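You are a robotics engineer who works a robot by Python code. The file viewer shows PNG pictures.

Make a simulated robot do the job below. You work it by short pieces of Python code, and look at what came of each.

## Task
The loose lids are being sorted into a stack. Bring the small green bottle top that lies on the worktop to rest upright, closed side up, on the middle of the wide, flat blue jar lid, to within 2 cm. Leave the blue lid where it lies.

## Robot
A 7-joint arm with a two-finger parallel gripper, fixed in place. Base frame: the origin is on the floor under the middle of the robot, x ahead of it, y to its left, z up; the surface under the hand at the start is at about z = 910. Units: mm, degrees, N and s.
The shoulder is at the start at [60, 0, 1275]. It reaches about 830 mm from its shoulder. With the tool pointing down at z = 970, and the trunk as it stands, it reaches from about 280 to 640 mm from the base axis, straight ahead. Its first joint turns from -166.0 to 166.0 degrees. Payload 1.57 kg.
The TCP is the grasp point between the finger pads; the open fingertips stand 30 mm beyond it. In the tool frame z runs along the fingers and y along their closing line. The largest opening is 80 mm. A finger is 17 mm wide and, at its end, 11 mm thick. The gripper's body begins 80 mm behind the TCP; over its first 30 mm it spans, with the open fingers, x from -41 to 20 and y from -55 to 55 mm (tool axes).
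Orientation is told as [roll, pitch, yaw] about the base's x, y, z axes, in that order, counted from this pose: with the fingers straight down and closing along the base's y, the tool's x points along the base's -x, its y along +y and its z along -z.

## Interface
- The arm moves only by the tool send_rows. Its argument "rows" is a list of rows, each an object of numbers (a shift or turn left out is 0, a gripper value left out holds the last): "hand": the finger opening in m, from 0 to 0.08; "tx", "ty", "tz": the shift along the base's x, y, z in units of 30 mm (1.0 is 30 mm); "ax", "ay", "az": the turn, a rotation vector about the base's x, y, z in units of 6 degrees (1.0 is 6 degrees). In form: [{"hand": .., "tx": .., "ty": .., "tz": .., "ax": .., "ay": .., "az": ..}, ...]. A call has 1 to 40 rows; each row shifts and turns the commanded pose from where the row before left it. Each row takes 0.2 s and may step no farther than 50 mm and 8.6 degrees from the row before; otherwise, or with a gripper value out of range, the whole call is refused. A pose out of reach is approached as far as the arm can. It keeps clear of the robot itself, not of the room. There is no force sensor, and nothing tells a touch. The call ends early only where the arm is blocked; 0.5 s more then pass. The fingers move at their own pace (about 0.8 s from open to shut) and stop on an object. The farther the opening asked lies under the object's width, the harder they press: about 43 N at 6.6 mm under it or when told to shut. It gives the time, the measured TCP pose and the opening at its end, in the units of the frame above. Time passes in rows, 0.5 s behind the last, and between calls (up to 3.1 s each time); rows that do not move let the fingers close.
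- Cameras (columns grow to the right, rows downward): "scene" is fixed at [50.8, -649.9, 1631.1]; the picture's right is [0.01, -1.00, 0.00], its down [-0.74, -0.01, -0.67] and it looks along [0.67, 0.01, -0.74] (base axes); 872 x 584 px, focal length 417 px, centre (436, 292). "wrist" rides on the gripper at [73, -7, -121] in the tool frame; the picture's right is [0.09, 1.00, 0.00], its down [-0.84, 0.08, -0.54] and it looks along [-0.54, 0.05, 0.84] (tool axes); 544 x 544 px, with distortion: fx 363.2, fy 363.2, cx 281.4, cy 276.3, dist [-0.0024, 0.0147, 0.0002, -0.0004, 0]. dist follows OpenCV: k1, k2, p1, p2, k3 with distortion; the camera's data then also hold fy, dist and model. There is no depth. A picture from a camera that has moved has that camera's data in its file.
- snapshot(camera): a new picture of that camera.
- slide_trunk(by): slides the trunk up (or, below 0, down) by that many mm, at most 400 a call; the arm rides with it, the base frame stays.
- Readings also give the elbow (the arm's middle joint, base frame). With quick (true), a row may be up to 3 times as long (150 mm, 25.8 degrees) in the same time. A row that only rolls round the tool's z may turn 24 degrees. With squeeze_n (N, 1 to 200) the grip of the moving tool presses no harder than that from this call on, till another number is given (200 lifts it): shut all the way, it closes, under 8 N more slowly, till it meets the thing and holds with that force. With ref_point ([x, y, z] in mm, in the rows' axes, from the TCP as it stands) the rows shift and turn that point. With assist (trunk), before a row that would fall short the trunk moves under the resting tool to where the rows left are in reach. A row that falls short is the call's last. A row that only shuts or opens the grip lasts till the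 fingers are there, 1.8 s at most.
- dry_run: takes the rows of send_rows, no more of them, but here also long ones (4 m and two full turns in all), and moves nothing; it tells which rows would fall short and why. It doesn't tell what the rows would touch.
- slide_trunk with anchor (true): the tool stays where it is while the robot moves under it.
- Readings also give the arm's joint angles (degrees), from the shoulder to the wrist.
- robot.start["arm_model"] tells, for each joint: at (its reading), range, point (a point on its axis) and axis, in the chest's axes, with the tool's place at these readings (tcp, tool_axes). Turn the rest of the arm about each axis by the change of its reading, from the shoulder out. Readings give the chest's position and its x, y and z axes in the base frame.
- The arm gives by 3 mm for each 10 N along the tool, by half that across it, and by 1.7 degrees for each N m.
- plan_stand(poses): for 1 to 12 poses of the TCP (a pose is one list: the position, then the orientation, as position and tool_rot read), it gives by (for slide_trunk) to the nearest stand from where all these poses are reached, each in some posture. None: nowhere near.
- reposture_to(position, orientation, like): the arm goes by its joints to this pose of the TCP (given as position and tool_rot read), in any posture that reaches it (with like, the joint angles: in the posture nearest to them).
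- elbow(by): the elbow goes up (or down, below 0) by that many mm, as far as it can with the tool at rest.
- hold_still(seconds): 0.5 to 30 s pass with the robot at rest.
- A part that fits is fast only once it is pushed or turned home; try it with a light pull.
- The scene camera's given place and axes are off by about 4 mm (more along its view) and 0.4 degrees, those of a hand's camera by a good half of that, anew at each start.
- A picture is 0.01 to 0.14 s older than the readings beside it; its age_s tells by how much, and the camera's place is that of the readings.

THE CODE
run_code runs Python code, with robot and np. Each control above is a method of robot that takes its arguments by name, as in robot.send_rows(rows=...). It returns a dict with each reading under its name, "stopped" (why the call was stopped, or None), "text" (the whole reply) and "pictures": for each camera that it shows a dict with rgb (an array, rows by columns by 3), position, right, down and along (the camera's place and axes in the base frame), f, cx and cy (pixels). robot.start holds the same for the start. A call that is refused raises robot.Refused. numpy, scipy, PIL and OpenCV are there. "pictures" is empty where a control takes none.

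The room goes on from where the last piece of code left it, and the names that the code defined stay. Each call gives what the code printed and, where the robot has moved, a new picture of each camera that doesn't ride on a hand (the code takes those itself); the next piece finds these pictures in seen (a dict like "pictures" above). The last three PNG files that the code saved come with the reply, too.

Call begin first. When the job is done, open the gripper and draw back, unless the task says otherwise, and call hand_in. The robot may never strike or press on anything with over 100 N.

Request:
begin()

```text
The code runs in /workdir/runs/start0.
time_s: 0.0
position: [435.6, -235.9, 1152.7]
tool_rot: [-0.1, 0.1, 0.0]
opening: 79.9
joint angles: [-15.0, 97.2, 78.7, 93.5, 82.0, 100.8, 100.1]
elbow: [355.7, 48.4, 1315.7]
trunk travel left (down, up): [-650.0, 340.0]
chest position: [-0.3, 0.1, 1275.6]
chest axes: [[1.0, 0.0, 0.0], [0.0, 1.0, 0.0], [0.0, 0.0, 1.0]]
at 0 s; pictures: scene
```

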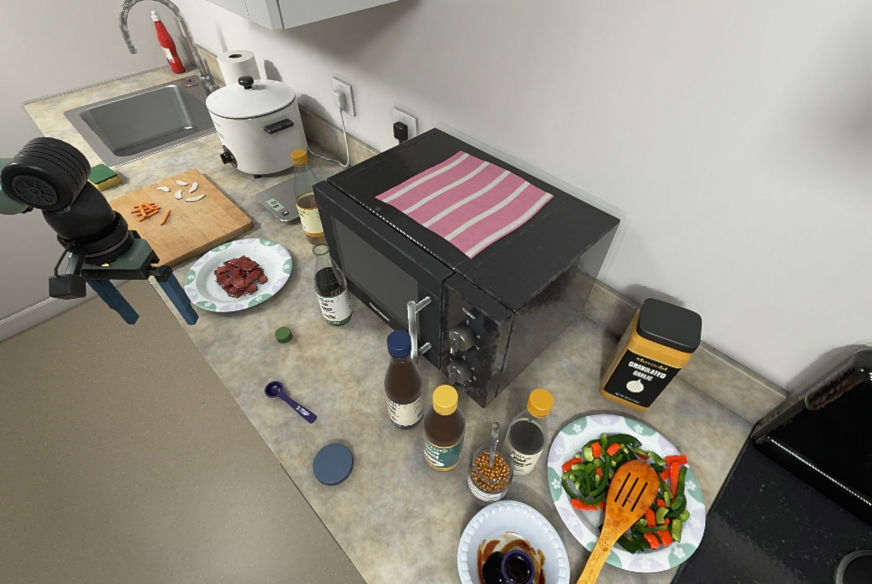

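```python
import numpy as np, cv2
from PIL import Image
print(robot.start.keys())
print(robot.start['text'])
print(robot.start['arm_model'])
sc=robot.start['pictures']['scene']
print({k:v for k,v in sc.items() if k!='rgb'})
def ray(c,u,v):
    if 'dist' in c and c['dist'] is not None:
        K=np.array([[c['f'],0,c['cx']],[0,c.get('fy',c['f']),c['cy']],[0,0,1]],float)
        x,y=cv2.undistortPoints(np.array([[[u,v]]],float),K,np.array(c['dist'],float))[0,0]
    else:
        x=(u-c['cx'])/c['f'];y=(v-c['cy'])/c['f']
    d=np.array(c['along'])+x*np.array(c['right'])+y*np.array(c['down'])
    return np.array(c['position'],float),d
def hit(c,u,v,z):
    p,d=ray(c,u,v); return p+d*(z-p[2])/d[2]
print(hit(sc,284,333,922),hit(sc,333,462,922))
w=robot.snapshot(camera='wrist')
print(w['text'])
wc=w['pictures']['wrist']
print({k:v for k,v in wc.items() if k!='rgb'})
Image.fromarray(wc['rgb']).save('w0.png')
Image.fromarray(sc['rgb'][280:520,200:440]).resize((960,960),Image.LANCZOS).save('s0.png')
```

```text
dict_keys(['stopped', 'text', 'time_s', 'position', 'tool_rot', 'opening', 'joint angles', 'elbow', 'trunk travel left (down, up)', 'chest position', 'chest axes', 'pictures', 'arm_model'])
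time_s: 0.0
position: [435.6, -235.9, 1152.7]
tool_rot: [-0.1, 0.1, 0.0]
opening: 79.9
joint angles: [-15.0, 97.2, 78.7, 93.5, 82.0, 100.8, 100.1]
elbow: [355.7, 48.4, 1315.7]
trunk travel left (down, up): [-650.0, 340.0]
chest position: [-0.3, 0.1, 1275.6]
chest axes: [[1.0, 0.0, 0.0], [0.0, 1.0, 0.0], [0.0, 0.0, 1.0]]
{'at': [-15.04, 97.2, 78.7, 93.46, 82.04, 100.78, 100.13], 'range': [[-164.0, 164.0], [-66.0, 124.0], [-147.0, 147.0], [2.0, 147.0], [-164.0, 164.0], [-115.0, 115.0], [-172.0, 172.0]], 'point': [[60.0, 0.0, 90.0], [60.0, 0.0, 0.0], [146.2, 23.2, 11.3], [354.4, 48.4, 43.5], [400.3, -38.4, 65.5], [435.5, -235.7, 103.6], [435.5, -235.7, 33.6]], 'axis': [[0.0, 0.0, -1.0], [0.2595, -0.9657, 0.0], [0.9581, 0.2575, 0.1253], [0.1695, -0.1574, -0.9729], [0.1725, -0.9672, 0.1865], [0.9844, 0.1757, 0.0008], [0.0007, 0.0006, -1.0]], 'slides': [False, False, False, False, False, False, False], 'tcp': [435.7, -235.6, -121.4], 'tool_axes': [[-1.0, 0.0002, -0.0007], [0.0002, 1.0, 0.0006], [0.0007, 0.0006, -1.0]]}
{'position': array([  50.8, -649.9, 1631.1]), 'right': array([ 0.0135, -0.9999,  0.    ]), 'down': array([-0.7439, -0.0101, -0.6682]), 'along': array([ 0.6682,  0.009 , -0.744 ]), 'f': 416.6, 'cx': 436.0, 'cy': 292.0, 'age_s': 0.051}
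[ 567.51224196 -323.41832534  922.        ] [ 302.79897211 -474.07151281  922.        ]
taken
{'position': array([ 363.3, -242.9, 1274.7]), 'right': array([-0.0925,  0.9957,  0.0011]), 'down': array([0.836 , 0.077 , 0.5433]), 'along': array([ 0.5408,  0.0512, -0.8396]), 'f': 363.2, 'cx': 281.4, 'cy': 276.3, 'fy': 363.2, 'dist': array([-0.0024,  0.0147,  0.0002, -0.0004,  0.    ]), 'model': 'radial', 'age_s': 0.036}
at 0 s; pictures: w0.png, s0.png
```

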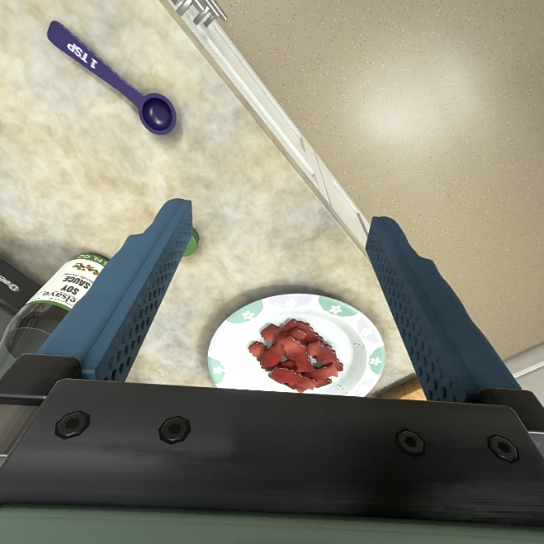

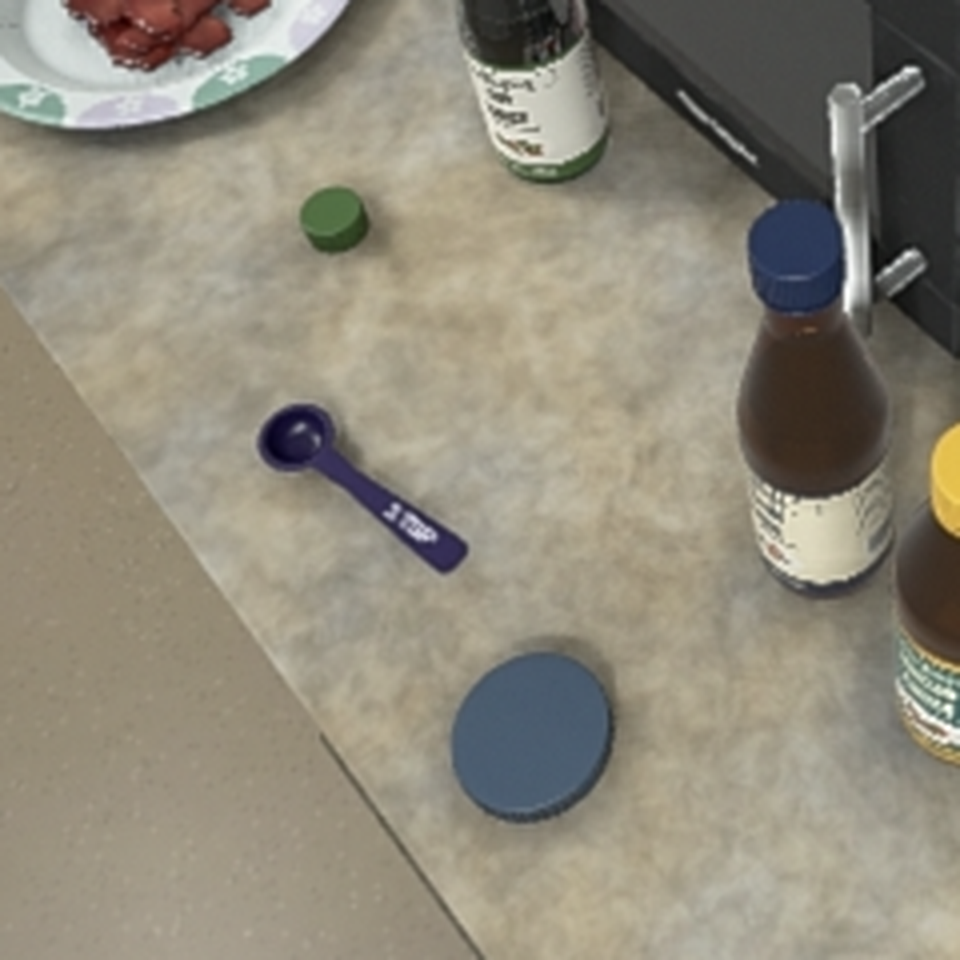

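```python
def tri(obs):
    A=np.zeros((3,3));b=np.zeros(3)
    for c,u,v in obs:
        p,d=ray(c,u,v);d=d/np.linalg.norm(d);M=np.eye(3)-np.outer(d,d);A+=M;b+=M@p
    X=np.linalg.solve(A,b)
    res=[]
    for c,u,v in obs:
        p,d=ray(c,u,v);d=d/np.linalg.norm(d);res.append(np.linalg.norm(np.cross(X-p,d)))
    return X,np.round(res,1)
print('spoon bowl',tri([(sc,274,389),(wc,157,113)]))
print('spoon end',tri([(sc,314,420),(wc,53,25)]))
for n,(u,v) in dict(soy=(338,315),blueb=(405,416),yel=(442,459),e1=(200,350),e2=(320,519),mw1=(485,407),mw2=(347,288),plate=(240,280)).items():
    print(n,hit(sc,u,v,910))
for z in (1050,1080,1100,1120):
    print(z,hit(sc,321,250,z),hit(sc,399,340,z))
for yaw in (0,-45,-65):
    print(robot.plan_stand(poses=[[567,-323,945,0,0,yaw],[567,-323,1100,0,0,yaw],[303,-474,955,0,0,yaw],[303,-474,1100,0,0,yaw]])['text'])
```

```text
spoon bowl (array([ 426.2279079, -344.5635637,  937.8709465]), array([1.9, 1.9]))
spoon end (array([ 373.25512624, -425.57582219,  921.91707267]), array([3.1, 3.1]))
soy [ 626.98004409 -424.89957263  910.        ]
blueb [ 391.71914665 -588.41321643  910.        ]
yel [ 314.61697387 -656.63424993  910.        ]
e1 [ 530.64257888 -155.37494451  910.        ]
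e2 [ 219.41083942 -466.44283433  910.        ]
mw1 [ 411.51484165 -736.41707066  910.        ]
mw2 [ 708.22976137 -432.16754248  910.        ]
plate [ 730.63261334 -172.5986338   910.        ]
1050 [ 685.86400943 -404.25070805 1050.        ] [ 462.23991522 -581.49658682 1050.        ]
1080 [ 653.07805128 -416.93265395 1080.        ] [ 440.99882512 -585.02799689 1080.        ]
1100 [ 631.22074584 -425.38728454 1100.        ] [ 426.83809838 -587.38227028 1100.        ]
1120 [ 609.3634404  -433.84191514 1120.        ] [ 412.67737165 -589.73654366 1120.        ]
by: None
by: None
by: None
at 0 s; pictures: scene
```

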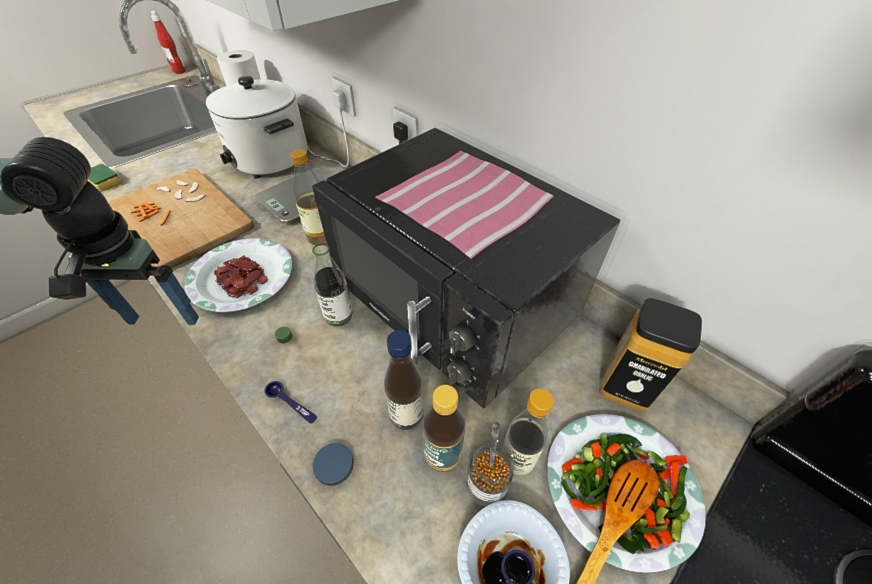

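```python
from scipy.spatial.transform import Rotation as Rot
R0=np.diag([-1.,1,-1])
def RR(rpy): return Rot.from_euler('xyz',rpy,degrees=True)
state=dict(p=np.array(robot.start['position'],float),r=RR([0,0,0]))
def mkrows(p0,r0,p1,r1,step=25,astep=5,hand=None):
    d=np.array(p1,float)-p0; rv=(r1*r0.inv()).as_rotvec(degrees=True)
    n=int(max(1,np.ceil(np.linalg.norm(d)/step),np.ceil(np.linalg.norm(rv)/astep)))
    row=dict(tx=d[0]/30/n,ty=d[1]/30/n,tz=d[2]/30/n,ax=rv[0]/6/n,ay=rv[1]/6/n,az=rv[2]/6/n)
    row={k:float(v) for k,v in row.items()}
    if hand is not None: row['hand']=hand
    return [dict(row) for _ in range(n)]
def path(wps,**k):
    p,r=state['p'],state['r'];rows=[]
    for q,rpy in wps:
        rows+=mkrows(p,r,q,RR(rpy),**k);p=np.array(q,float);r=RR(rpy)
    return rows,p,r
def dry(wps,**k):
    rows,_,_=path(wps,**k); print(robot.dry_run(rows=rows)['text'])
def go(wps,extra={},**k):
    rows,p,r=path(wps,**k)
    o=robot.send_rows(rows=rows,**extra)
    print(o['text'])
    state['p']=p;state['r']=r;state['o']=o
    if o['stopped']: 
        print('STOPPED',o['stopped']); state['p']=np.array(o['position'],float);state['r']=RR(o['tool_rot'])
    return o
for pit in (-8,-12,-16,-20):
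    print(pit,robot.plan_stand(poses=[[567,-323,940,0,pit,-33],[567,-323,1050,0,pit,-33],[303,-474,955,0,pit,-55],[303,-474,1050,0,pit,-55]])['text'])
dry([([490,-275,1080],[0,0,-33]),([567,-323,1000],[0,-15,-33]),([567,-323,940],[0,-15,-33])],step=40,astep=8)
```

```text
-8 by: None
-12 by: 0.0
-16 by: 0.0
-20 by: 0.0
every row is in reach
at 0 s; pictures: scene
```

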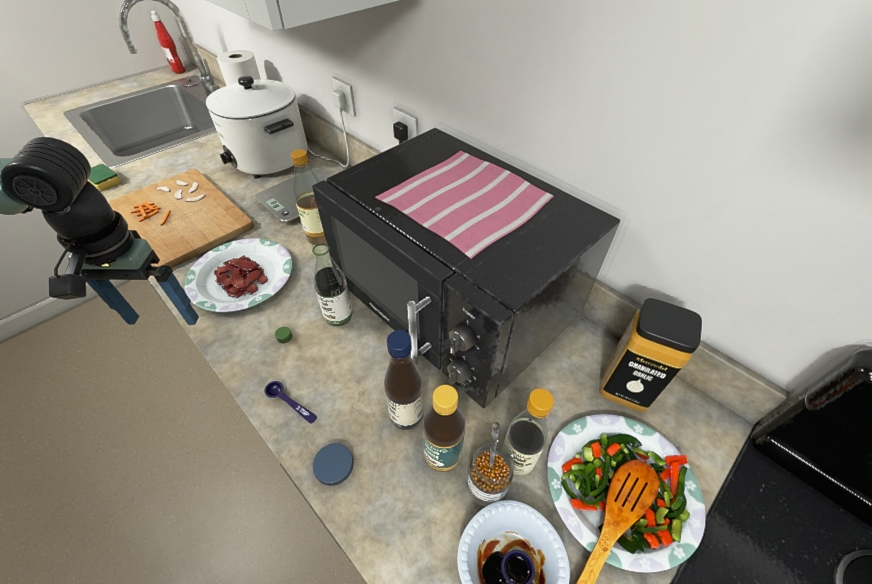

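```python
wp=[([290,-390,1080],[0,0,-50])]
dry(wp)
o=go(wp)
def snap(name,cam='wrist'):
    c=robot.snapshot(camera=cam)['pictures'][cam]
    Image.fromarray(c['rgb']).resize((c['rgb'].shape[1]*2,c['rgb'].shape[0]*2),Image.LANCZOS).save(name+'.png')
    return c
w1=snap('w1')
```

```text
every row is in reach
time_s: 2.5
position: [289.3, -389.1, 1081.3]
tool_rot: [0.1, -0.2, -50.1]
opening: 79.9
joint angles: [12.2, 93.4, 88.0, 94.4, 86.7, 91.7, 123.3]
elbow: [343.3, -93.2, 1297.0]
joints allow a turn about the tool's z of: [40.0, -300.0]
trunk travel left (down, up): [-650.0, 340.0]
chest position: [0.4, 0.7, 1275.3]
chest axes: [[1.0, 0.0, 0.0001], [0.0, 1.0, 0.0], [-0.0001, 0.0, 1.0]]
at 2 s; pictures: scene, w1.png
```

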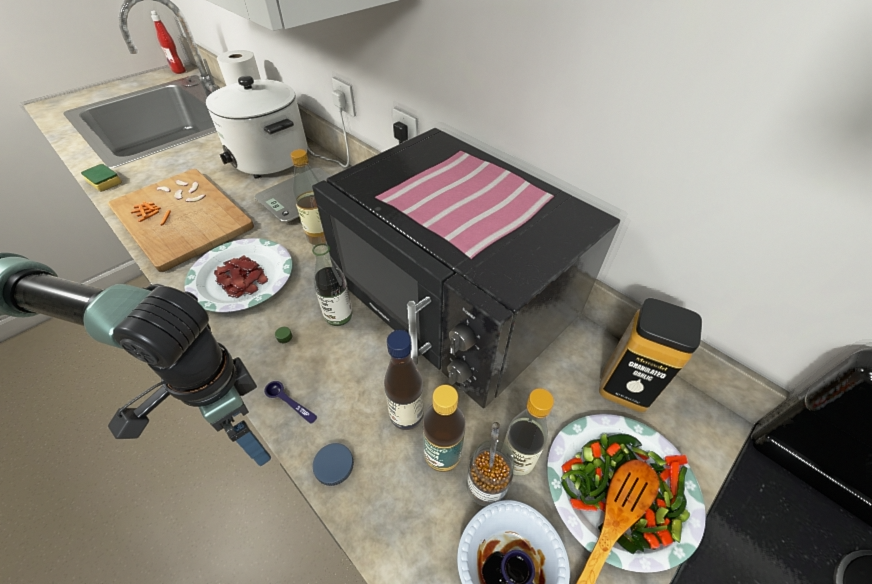

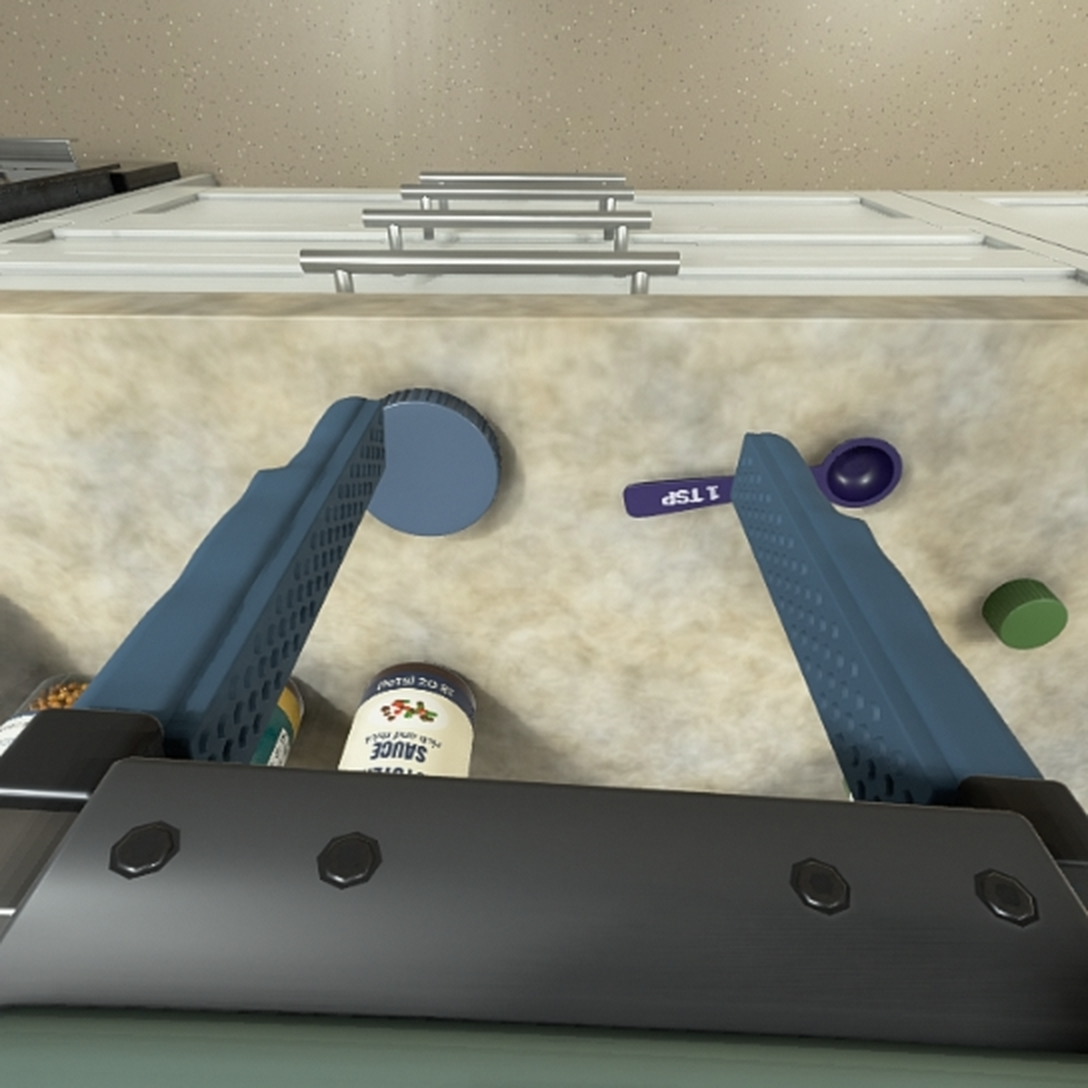

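```python
print(tri([(w1,1027/2,622/2),(sc,283,332.5)]))
o=go([([255,-425,1050],[0,0,-50])])
w2=snap('w2')
o=go([([285,-455,1000],[0,-15,-50])])
w3=snap('w3')
```

```text
(array([ 559.13278943, -328.19660903,  925.15607202]), array([7.1, 7.1]))
time_s: 3.5
position: [254.2, -424.0, 1051.5]
tool_rot: [0.2, -0.2, -50.0]
opening: 79.9
joint angles: [20.3, 91.0, 90.9, 90.4, 89.2, 89.1, 119.4]
elbow: [331.3, -134.5, 1282.9]
joints allow a turn about the tool's z of: [50.0, -290.0]
trunk travel left (down, up): [-650.0, 340.0]
chest position: [0.5, 0.7, 1275.3]
chest axes: [[1.0, 0.0, 0.0], [0.0, 1.0, 0.0], [0.0, 0.0, 1.0]]
time_s: 4.6
position: [283.8, -454.9, 1002.1]
tool_rot: [0.0, -14.9, -49.9]
opening: 79.9
joint angles: [18.7, 87.6, 97.8, 93.7, 106.5, 75.7, 114.6]
elbow: [332.9, -126.6, 1261.4]
joints allow a turn about the tool's z of: [60.0, -320.0]
trunk travel left (down, up): [-650.0, 340.0]
chest position: [0.5, 0.6, 1275.3]
chest axes: [[1.0, 0.0, 0.0], [0.0, 1.0, 0.0001], [0.0, -0.0001, 1.0]]
at 5 s; pictures: scene, w2.png, w3.png
```

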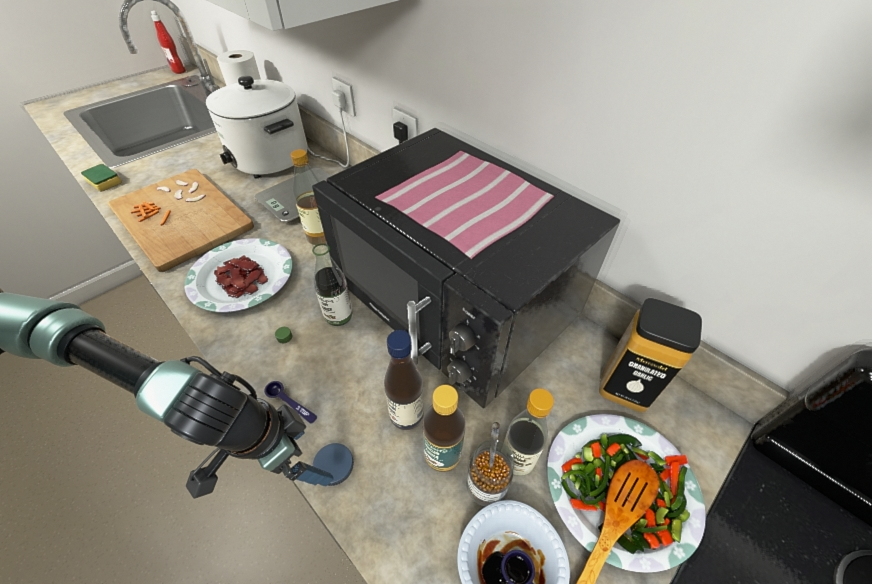

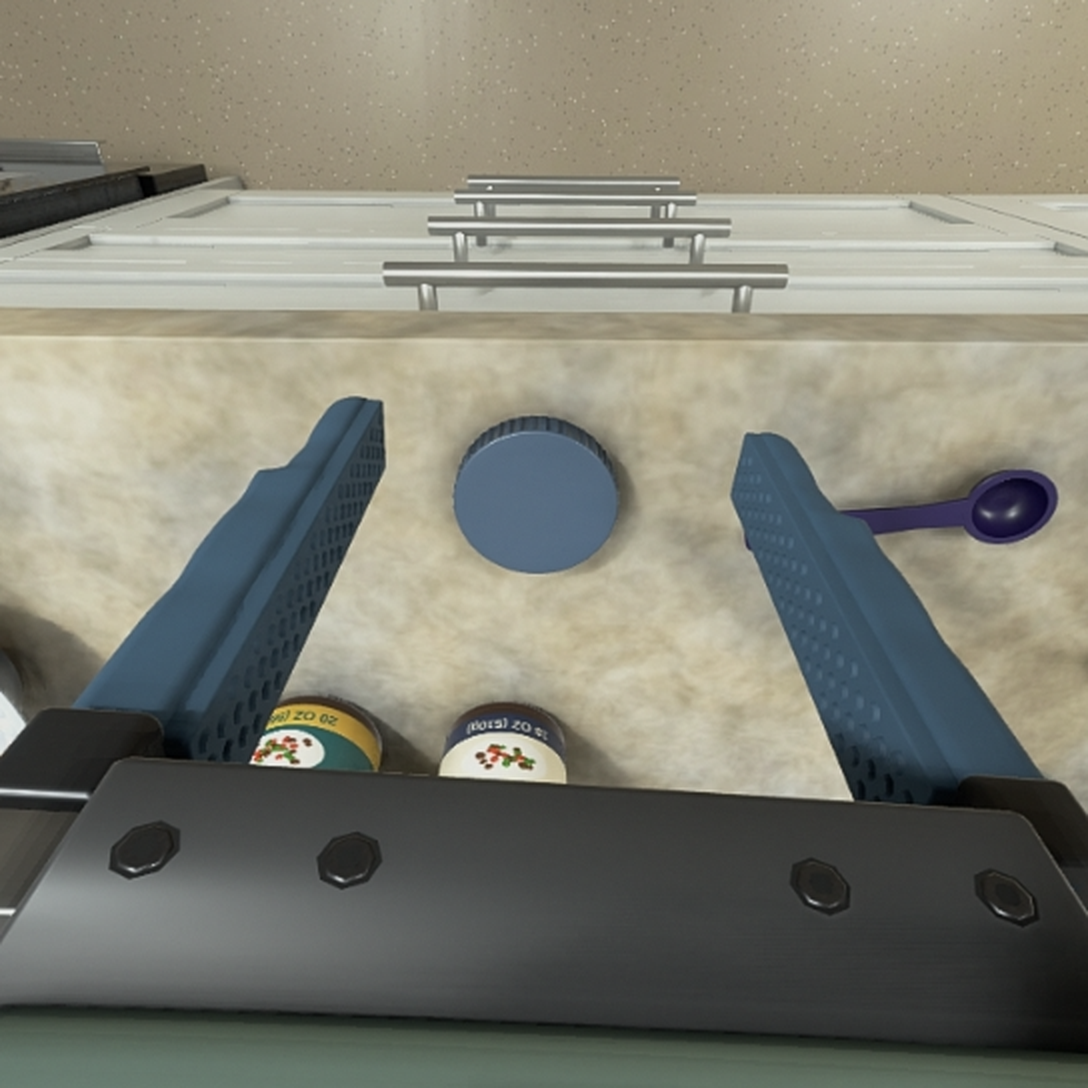

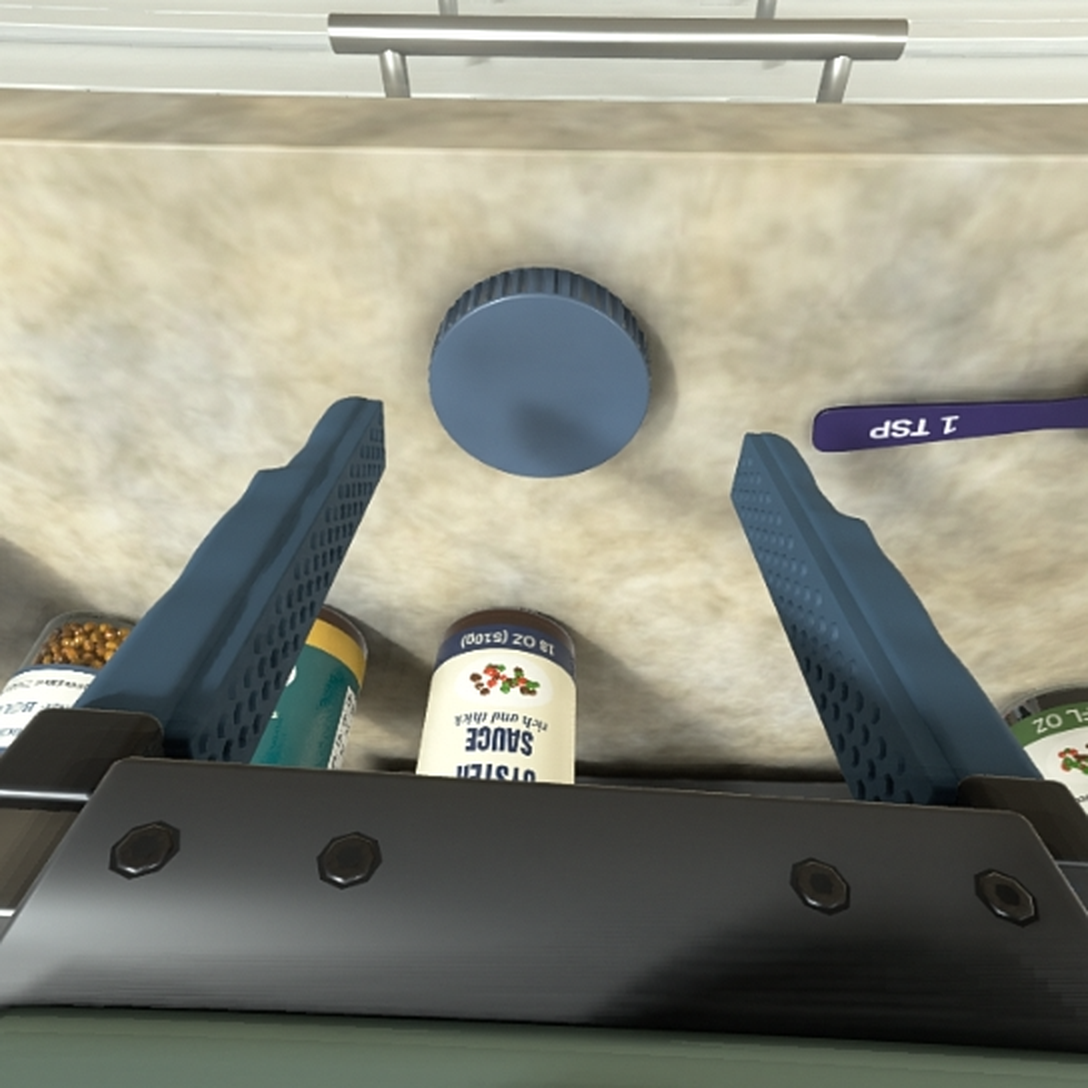

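```python
def proj(c,P):
    P=np.atleast_2d(P)-np.array(c['position'])
    M=np.array([c['right'],c['down'],c['along']]); q=P@M.T
    K=np.array([[c['f'],0,c['cx']],[0,c.get('fy',c['f']),c['cy']],[0,0,1]],float)
    d=np.array(c.get('dist',np.zeros(5)),float)
    return cv2.projectPoints(q,np.zeros(3),np.zeros(3),K,d)[0][:,0]
from scipy.optimize import least_squares
def fitcirc(obs,x0):
    def f(x):
        r=[]
        for c,pts in obs:
            for u,v in pts:
                P=hit(c,u,v,x[2]); r.append(np.hypot(*(P[:2]-x[:2]))-x[3])
        return r
    s=least_squares(f,x0); return s.x.round(1),np.round(s.fun,1)
h=lambda L:[((u-0.5)/2,(v-0.5)/2) for u,v in L]
lid_obs=[(w2,h([(536,432),(454,500),(618,503),(536,573)])),(w3,h([(540,293),(430,383),(649,388),(543,477)])),(w1,h([(424,401),(497,470),(432,535)]))]
print(fitcirc(lid_obs,[303,-474,922,32]))
print(fitcirc(lid_obs[:2],[303,-474,922,32]))
o=go([([300,-420,1060],[0,-10,-50]),([470,-290,1060],[0,0,-33])])
w4=snap('w4')
o=go([([535,-303,1010],[0,-15,-33])])
w5=snap('w5')
```

```text
(array([ 293.6, -477.6,  924.7,   31.7]), array([-1.6,  1. , -0.3,  1.4, -0.3, -0.4, -0.1, -0.2,  1.3,  0.9, -1.8]))
(array([ 298. , -483. ,  915.1,   33.2]), array([-0.3,  0.5, -0.1, -0.3,  0. , -0.3,  0.3,  0.1]))
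time_s: 7.5
position: [469.9, -289.3, 1062.3]
tool_rot: [-0.2, -0.2, -33.0]
opening: 79.9
joint angles: [-4.2, 92.9, 91.8, 79.0, 86.8, 88.7, 138.3]
elbow: [359.6, -10.0, 1291.1]
joints allow a turn about the tool's z of: [30.0, -310.0]
trunk travel left (down, up): [-650.0, 340.0]
chest position: [0.5, 0.6, 1275.3]
chest axes: [[1.0, 0.0, 0.0], [0.0, 1.0, 0.0001], [0.0, -0.0001, 1.0]]
time_s: 8.8
position: [535.0, -304.3, 1009.6]
tool_rot: [-0.2, -14.9, -33.0]
opening: 79.9
joint angles: [-5.8, 88.4, 95.7, 76.8, 99.7, 72.4, 140.0]
elbow: [361.8, -1.0, 1258.4]
joints allow a turn about the tool's z of: [30.0, -340.0]
trunk travel left (down, up): [-650.0, 340.0]
chest position: [-0.4, -0.1, 1269.9]
chest axes: [[1.0, 0.0, 0.0], [0.0, 1.0, 0.0], [0.0, 0.0, 1.0]]
at 9 s; pictures: scene, w4.png, w5.png
```

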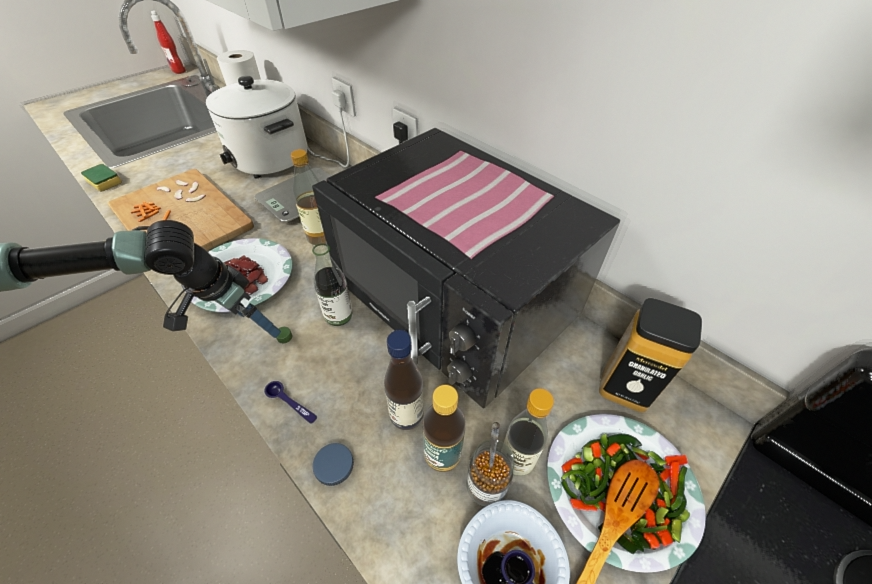

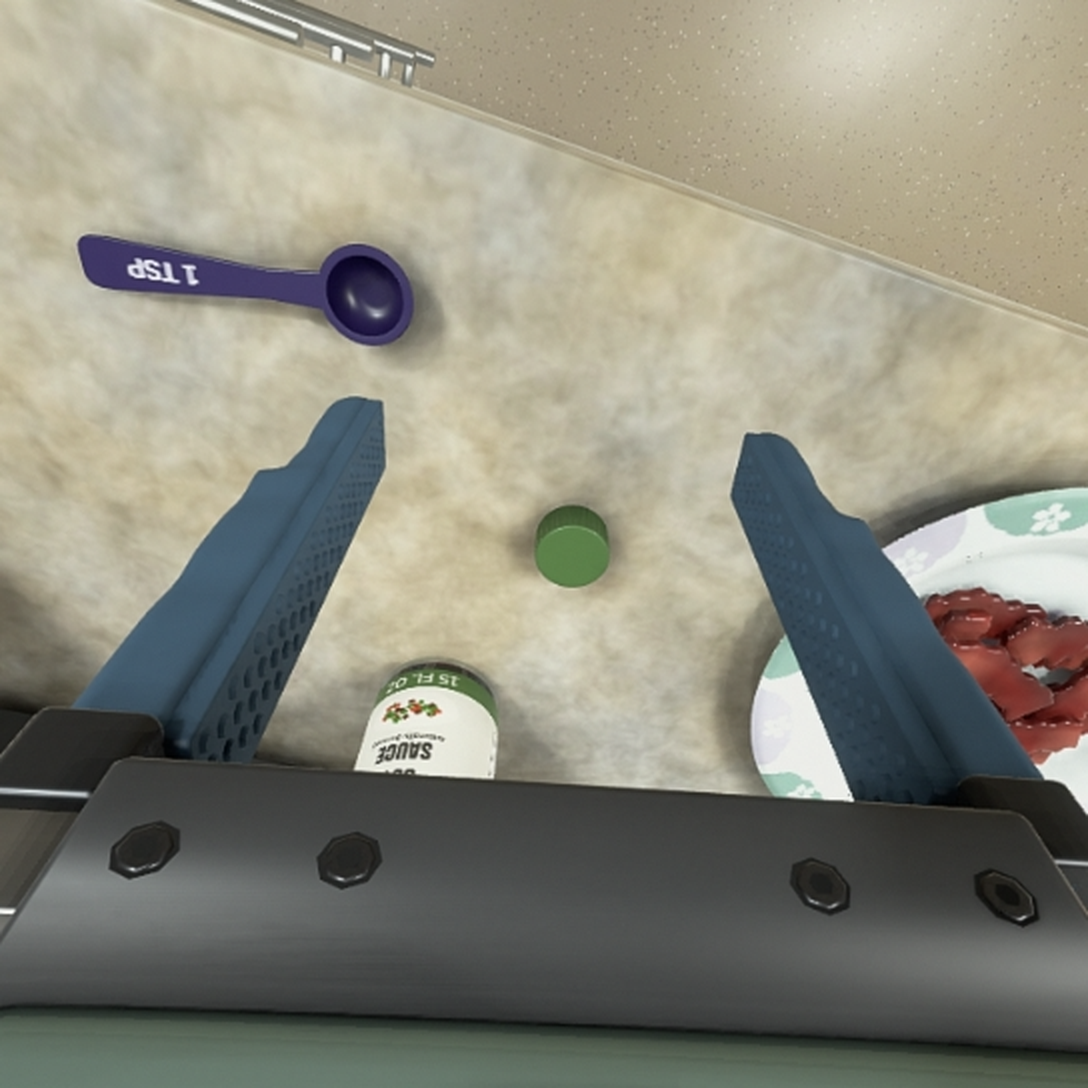

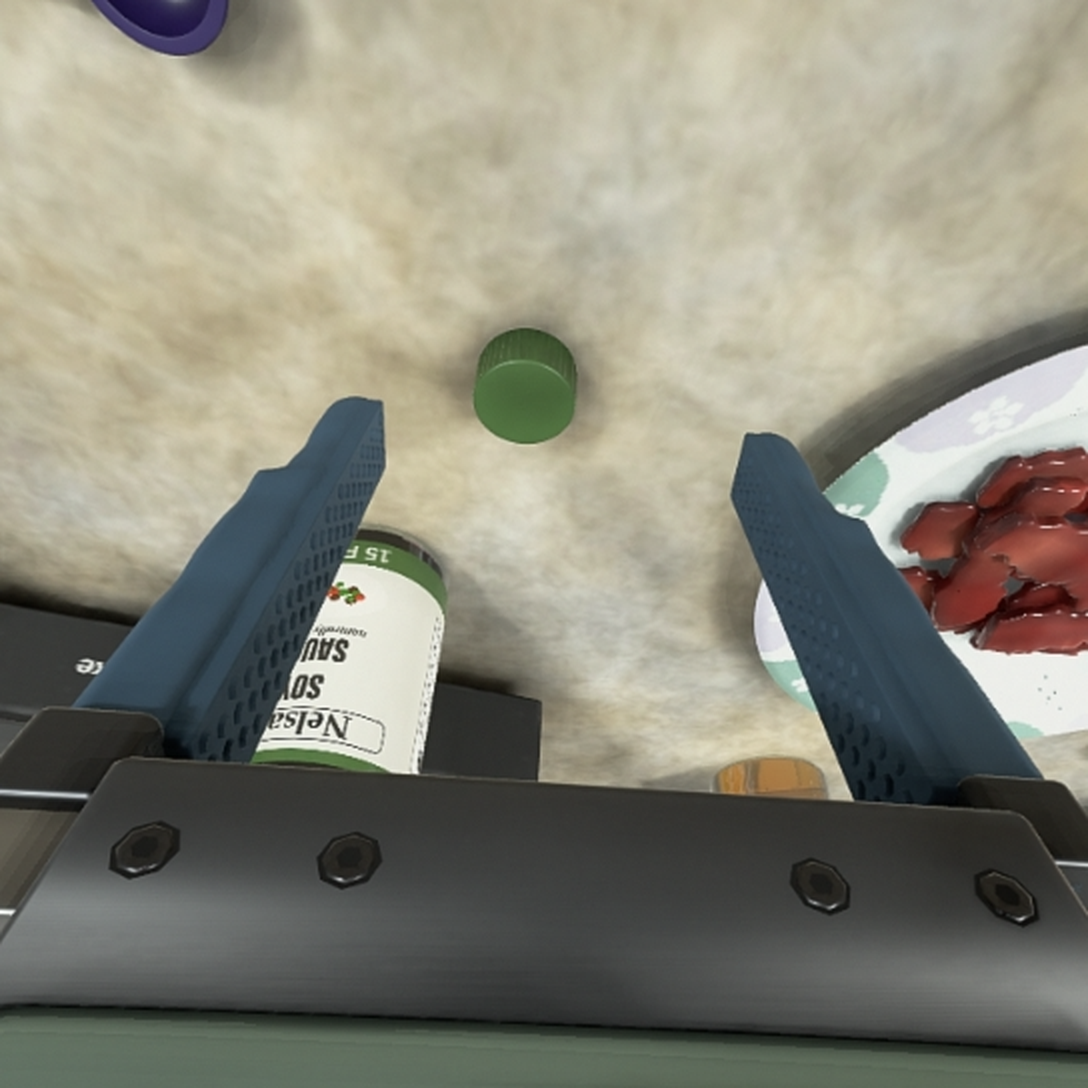

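```python
cap_obs=[(w4,h([(572,526),(535,554),(609,556),(571,587)])),(w5,h([(525,360),(474,400),(576,402),(526,443)])),(w1,h([(1028,598),(1067,618),(1024,649),(996,625)]))]
print(fitcirc(cap_obs,[560,-330,925,15]))
print(fitcirc(cap_obs[:2],[560,-330,925,15]))
# rectified matching
gx,gy=np.meshgrid(np.arange(150,720,1.),np.arange(-650,-100,1.))
G=np.c_[gx.ravel(),gy.ravel(),np.full(gx.size,910.)]
mask=np.ones((544,544),np.uint8)
cv2.fillPoly(mask,[np.array([(160,190),(200,192),(200,240),(130,375),(420,392),(358,250),(368,208),(400,210),(445,255),(544,385),(544,544),(0,544),(0,350),(30,345),(120,228)])],0)
def rect(c):
    uv=proj(c,G).astype(np.float32).reshape(gx.shape+(2,))
    im=cv2.remap(c['rgb'],uv[...,0],uv[...,1],cv2.INTER_LINEAR)
    m=cv2.remap(mask,uv[...,0],uv[...,1],cv2.INTER_NEAREST)
    hsv=cv2.cvtColor(im,cv2.COLOR_RGB2HSV)
    m=m&(hsv[...,2]>110)&(hsv[...,1]<90)&(((gx-530)-(gy+155))>30)
    for (x,y,r) in [(297,-480,45),(560,-330,28),(635,-425,60),(410,-590,60),(720,-175,135),(325,-660,60)]:
        m=m&(np.hypot(gx-x,gy-y)>r)
    g=cv2.cvtColor(im,cv2.COLOR_RGB2GRAY).astype(np.float32)
    g=cv2.GaussianBlur(g,(0,0),1.0)-cv2.GaussianBlur(g,(0,0),8)
    return im,g,m.astype(bool)
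W=[wc,w1,w2,w3,w4,w5]
RS=[rect(c) for c in W]
M=[]
for i in range(6):
  for j in range(i+1,6):
    n=0
    for y in range(35,515,16):
      for x in range(35,535,16):
        if not RS[i][2][y-18:y+19,x-18:x+19].all() or not RS[j][2][y-20:y+21,x-20:x+21].all(): continue
        r=cv2.matchTemplate(RS[j][1][y-30:y+31,x-30:x+31],RS[i][1][y-16:y+17,x-16:x+17],cv2.TM_CCOEFF_NORMED)
        _,mx,_,(a,b)=cv2.minMaxLoc(r)
        if mx<0.75 or a in(0,28) or b in (0,28): continue
        da=0.5*(r[b,a-1]-r[b,a+1])/(r[b,a-1]-2*r[b,a]+r[b,a+1]);db=0.5*(r[b-1,a]-r[b+1,a])/(r[b-1,a]-2*r[b,a]+r[b+1,a])
        P=np.array([gx[y,x],gy[y,x],910]);Q=P+[a-14+da,b-14+db,0]
        M.append((i,j,proj(W[i],P)[0],proj(W[j],Q)[0],Q-P));n+=1
    if n: print(i,j,n,np.median([m[4] for m in M[-n:]],0).round(1))
def corr(c,x):
    A=np.array([c['right'],c['down'],c['along']]).T
    B=A@Rot.from_rotvec(x[3:6],degrees=True).as_matrix()
    d=dict(c);d['position']=np.array(c['position'])+A@x[:3];d['right'],d['down'],d['along']=B.T
    return d
def f(x):
    C=[corr(c,x) for c in W]
    r=[(hit(C[i],*a,x[6])-hit(C[j],*b,x[6]))[:2] for i,j,a,b,_ in M]
    return np.r_[np.ravel(r)/np.sqrt(len(M)/12)/0.7,x[:3]/2,x[3:6]/0.25]
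s=least_squares(f,[0,0,0,0,0,0,910.],loss='soft_l1');print(s.x.round(2),np.std(s.fun[:-6])*np.sqrt(len(M)/12)*.7)
xc=s.x
print(fitcirc([(corr(c,xc),p) for c,p in cap_obs],[560,-330,925,15]))
print(fitcirc([(corr(c,xc),p) for c,p in lid_obs],[300,-480,925,32]))
```

```text
(array([ 559.5, -332.8,  919.1,   16.3]), array([-1.3, -0.1, -0.4,  0.3, -1.4,  0.7, -0.9,  0.8,  2.4,  1.7, -1.6,
       -0.2]))
(array([ 556.8, -331.8,  924.6,   15.6]), array([-0.2,  0.1,  0.1, -0.1, -0.1,  0.2,  0.1, -0.2]))
0 1 13 [-3.7  3.8  0. ]
0 3 1 [-3.2  1.3  0. ]
0 4 17 [0.5 2.  0. ]
0 5 36 [0. 2. 0.]
1 2 13 [ 1.7 -3.2  0. ]
1 3 6 [ 0.8 -1.7  0. ]
1 4 16 [ 3.9 -0.8  0. ]
1 5 7 [ 3.9 -0.8  0. ]
2 3 3 [-0.8  2.2  0. ]
2 4 3 [1.9 2.  0. ]
4 5 13 [-0.1 -0.1  0. ]
[ 2.5700e+00 -9.7000e-01  6.4000e-01 -5.8000e-01  6.0000e-02  3.0000e-02
  9.0729e+02] 1.0723144699874043
(array([ 562.2, -331.2,  920.8,   16.2]), array([-1.1, -0.4, -0.2,  0.2, -0.4,  0.3, -0.7, -0.2,  1.4,  1. , -0.2,
        0.1]))
(array([ 297.9, -478.1,  922.7,   32.1]), array([-1.5,  0.7, -0.2,  1.6,  0.1, -0.5, -0.1, -0.2,  1.2,  0.5, -1.6]))
at 9 s; pictures: none, as the robot has not moved
```

```python
o=state['o'];Rt=RR(o['tool_rot']).as_matrix()@R0;pt=np.array(o['position'])
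for nm,c in (('raw',w5),('corr',corr(w5,xc))):
    print(nm)
    for uv in h([(382,401),(385,464),(746,434),(731,495)]):
        p,d=ray(c,*uv);p=Rt.T@(p-pt);d=Rt.T@d
        print('  at z=30',(p+d*(30-p[2])/d[2]).round(1))
    for cc,top,bot,zt in ((w5,(525,360),(526,328),923),(w4,(572,526),(572,505),923),(w3,(540,293),(540,267),922),(w2,(536,432),(536,416),922)):
        if nm=='corr': cc=corr(cc,xc)
        P=hit(cc,*h([top])[0],zt);p,d=ray(cc,*h([bot])[0])
        t=np.dot(P[:2]-p[:2],d[:2])/np.dot(d[:2],d[:2]);print('  height',zt-(p+t*d)[2])
for z in (920,923,926):
    print(z,[fitcirc([(corr(c,xc),p)],[560,-330,z,15])[0] if 0 else np.mean([hit(corr(c,xc),*q,z) for q in p],0).round(1) for c,p in cap_obs[:2]])
```

```text
raw
  at z=30 [ 11.3 -41.2  30. ]
  at z=30 [ -4.1 -41.2  30. ]
  at z=30 [10.8 40.4 30. ]
  at z=30 [-4.9 40.4 30. ]
  height 17.636474402869567
  height 17.84361929612328
  height 14.15286521885264
  height 15.2888533542191
corr
  at z=30 [ 10.7 -38.3  30. ]
  at z=30 [ -4.7 -38.3  30. ]
  at z=30 [10.2 43.2 30. ]
  at z=30 [-5.6 43.2 30. ]
  height 17.355915556475225
  height 17.56046082635214
  height 13.863039319129257
  height 14.940944046120535
920 [array([ 562.7, -331.5,  920. ]), array([ 562.1, -331.8,  920. ])]
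923 [array([ 560.9, -330.7,  923. ]), array([ 560.3, -330.5,  923. ])]
926 [array([ 559.1, -329.8,  926. ]), array([ 558.4, -329.2,  926. ])]
at 9 s; pictures: none, as the robot has not moved
```

```python
o=go([([550,-325,972],[0,-15,-33])],step=12,hand=0.052)
o=robot.hold_still(seconds=0.5);print(o['position'],o['tool_rot'],o['opening'])
w6=snap('w6')
s6=robot.snapshot(camera='scene')['pictures']['scene']
Image.fromarray(s6['rgb'][260:380,210:360]).resize((1050,840),Image.LANCZOS).save('s6.png')
```

```text
time_s: 10.0
position: [550.1, -326.3, 972.7]
tool_rot: [-0.2, -14.9, -33.0]
opening: 51.9
joint angles: [0.7, 84.5, 97.4, 65.8, 100.8, 68.8, 143.8]
elbow: [357.4, -32.8, 1236.6]
joints allow a turn about the tool's z of: [30.0, -330.0]
trunk travel left (down, up): [-645.0, 345.0]
chest position: [-0.4, 0.0, 1269.9]
chest axes: [[1.0, 0.0, 0.0], [0.0, 1.0, -0.0001], [0.0, 0.0001, 1.0]]
[550.1, -326.2, 972.6] [-0.2, -14.9, -33.0] 51.9
at 10 s; pictures: scene, w6.png, s6.png
```

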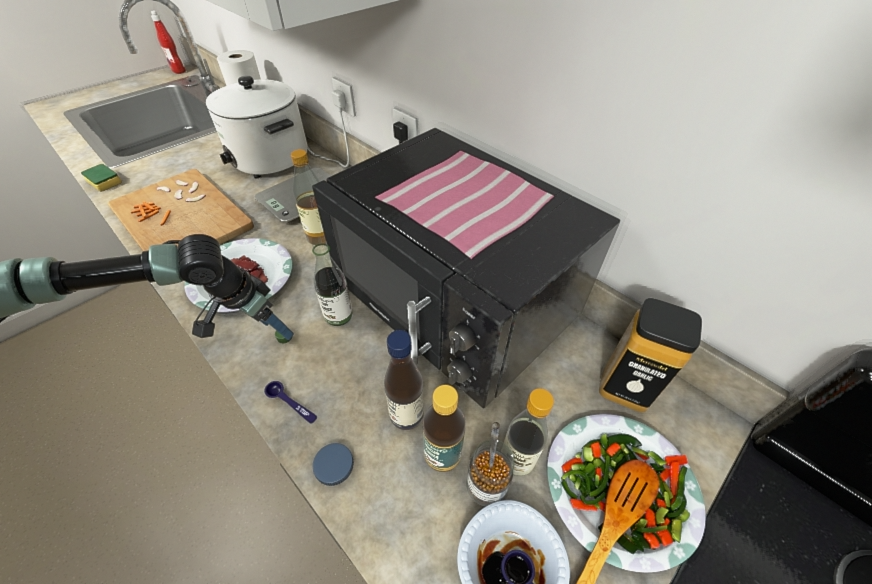

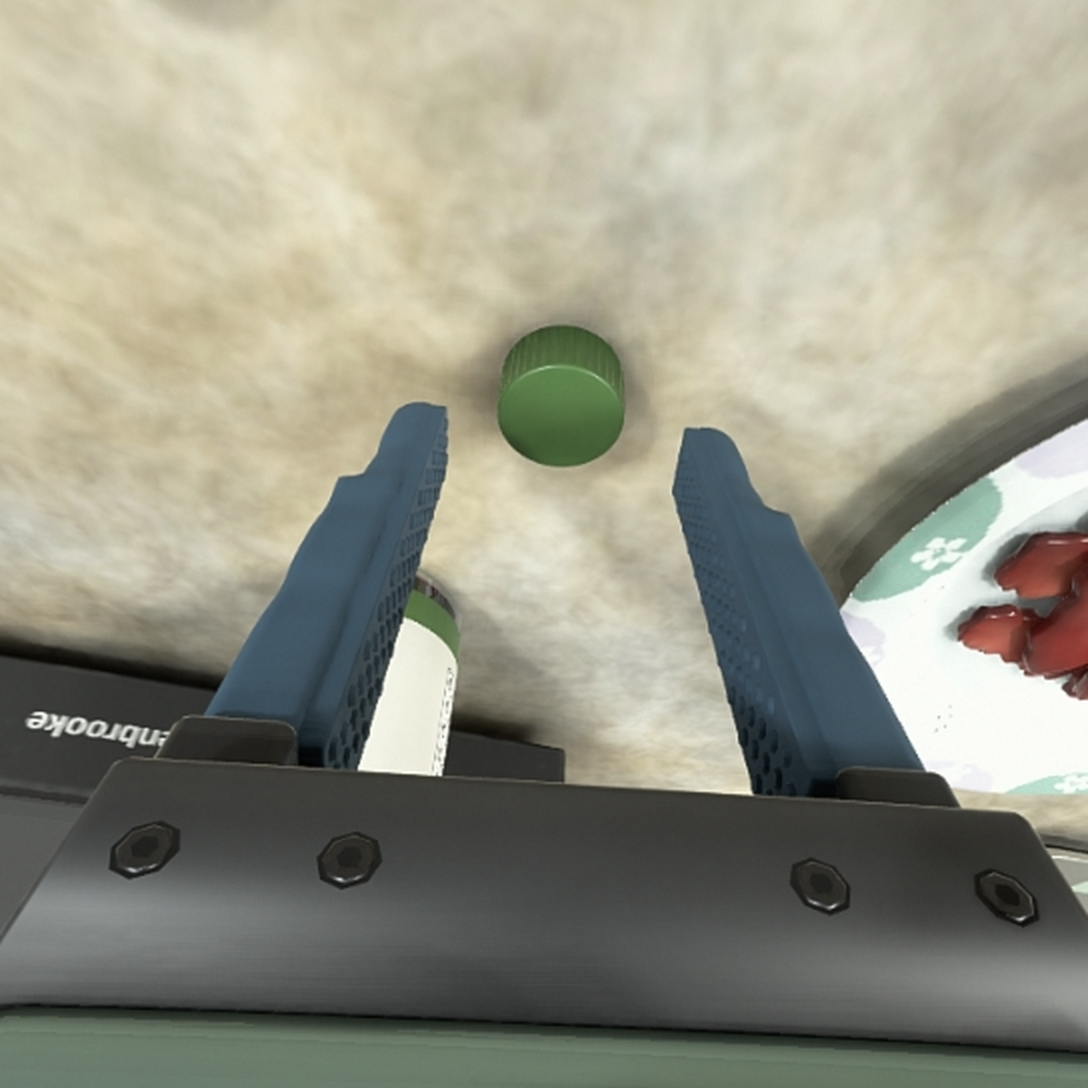

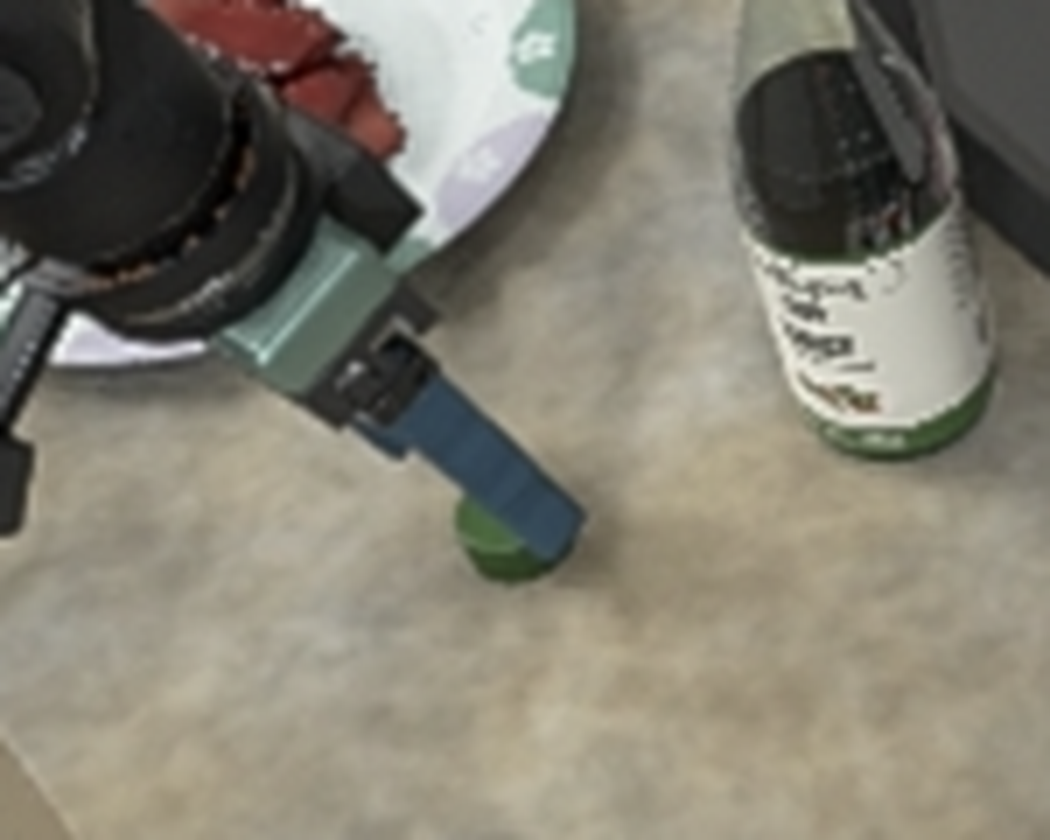

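```python
cap_obs.append((w6,h([(561,365),(498,412),(624,415),(562,466)])))
sel=[cap_obs[0],cap_obs[1],cap_obs[3]]
print('raw',fitcirc(sel,[560,-330,925,15]))
print('corr',fitcirc([(corr(c,xc),p) for c,p in sel],[560,-330,925,15]))
def tipmid(c,z):
    return np.mean([ray(c,*uv)[1] for uv in h([(445,407),(448,470),(685,428),(672,490)])],0)
o=robot.hold_still(seconds=0.5)
Rt=RR(o['tool_rot']).as_matrix()@R0;pt=np.array(o['position'])
tips=[]
for uv in h([(445,407),(448,470),(685,428),(672,490)]):
    p,d=ray(w6,*uv);p=Rt.T@(p-pt);d=Rt.T@d
    tips.append(p+d*(30-p[2])/d[2])
print(np.round(tips,1), 'tip centre as camera sees it',pt+Rt@np.mean(tips,0),'nominal',pt+Rt@[0,0,30])
```

```text
raw (array([ 558.7, -333. ,  921.1,   15.8]), array([-0.3, -0.3,  0.4, -0. , -0.3,  0.3,  0.1,  0.2,  0.3,  0.4, -0.1,
       -0.5]))
corr (array([ 564.9, -333.3,  915.9,   16.4]), array([-0.8, -0.8,  0.6,  0.3, -0.3,  0.5, -0.3,  0.3,  0.8,  0.5, -0.1,
       -0.8]))
[[ 12.7 -27.4  30. ]
 [ -2.5 -26.6  30. ]
 [ 12.7  25.6  30. ]
 [ -2.9  25.4  30. ]] tip centre as camera sees it [ 552.03383716 -328.45964498  942.41804004] nominal [ 556.51241741 -330.48913629  943.70889425]
at 11 s; pictures: scene
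```

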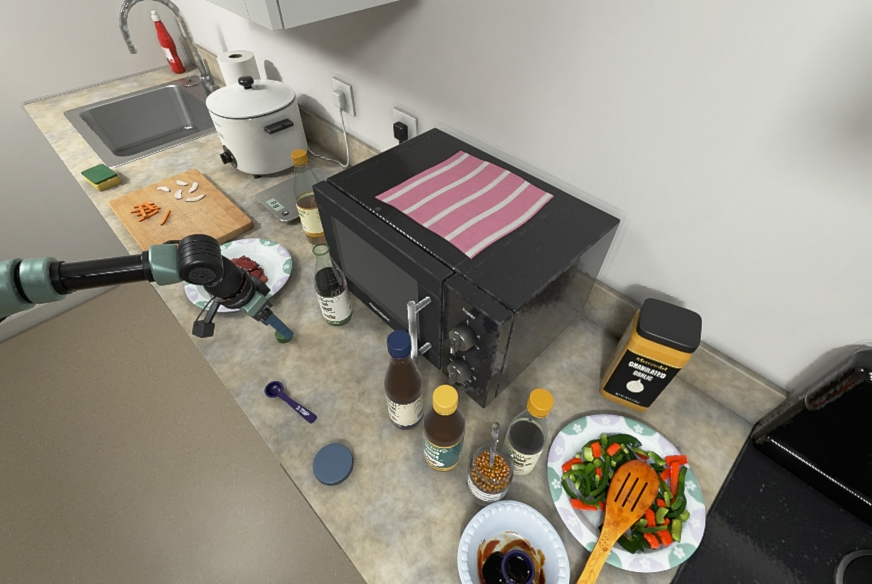

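```python
s6=seen['scene']
x0,y0,S=255,300,18
def overlay(c,x0,y0,wd,ht,S,polys,name):
    im=np.ascontiguousarray(cv2.resize(c['rgb'][y0:y0+ht,x0:x0+wd],None,fx=S,fy=S,interpolation=cv2.INTER_CUBIC))
    for P,col in polys:
        uv=(proj(c,np.array(P,float))-[x0,y0]+0.5)*S-0.5
        cv2.polylines(im,[np.round(uv).astype(np.int32)],True,col,1,cv2.LINE_AA)
    Image.fromarray(im).save(name)
def T(L): return [pt+Rt@np.array(q,float) for q in L]
circ=lambda x,y,z,r:[(x+r*np.cos(a),y+r*np.sin(a),z) for a in np.linspace(0,2*np.pi,48)]
polys=[(T([(8.5,-26,30),(-8.5,-26,30),(-8.5,-37,30),(8.5,-37,30)]),(255,0,0)),(T([(8.5,-37,30),(-8.5,-37,30),(-8.5,-37,-30),(8.5,-37,-30)]),(255,128,0)),
       (T([(8.5,26,30),(-8.5,26,30),(-8.5,37,30),(8.5,37,30)]),(255,0,255)),(circ(560,-331,925,15.5),(255,255,0)),(circ(560,-331,908,15.5),(0,255,255))]
overlay(s6,255,300,55,55,18,polys,'a.png')
overlay(sc,255,300,55,55,18,polys[3:],'b.png')
overlay(w6,170,140,220,150,5,polys,'c.png')
```

```text
at 11 s; pictures: a.png, b.png, c.png
```

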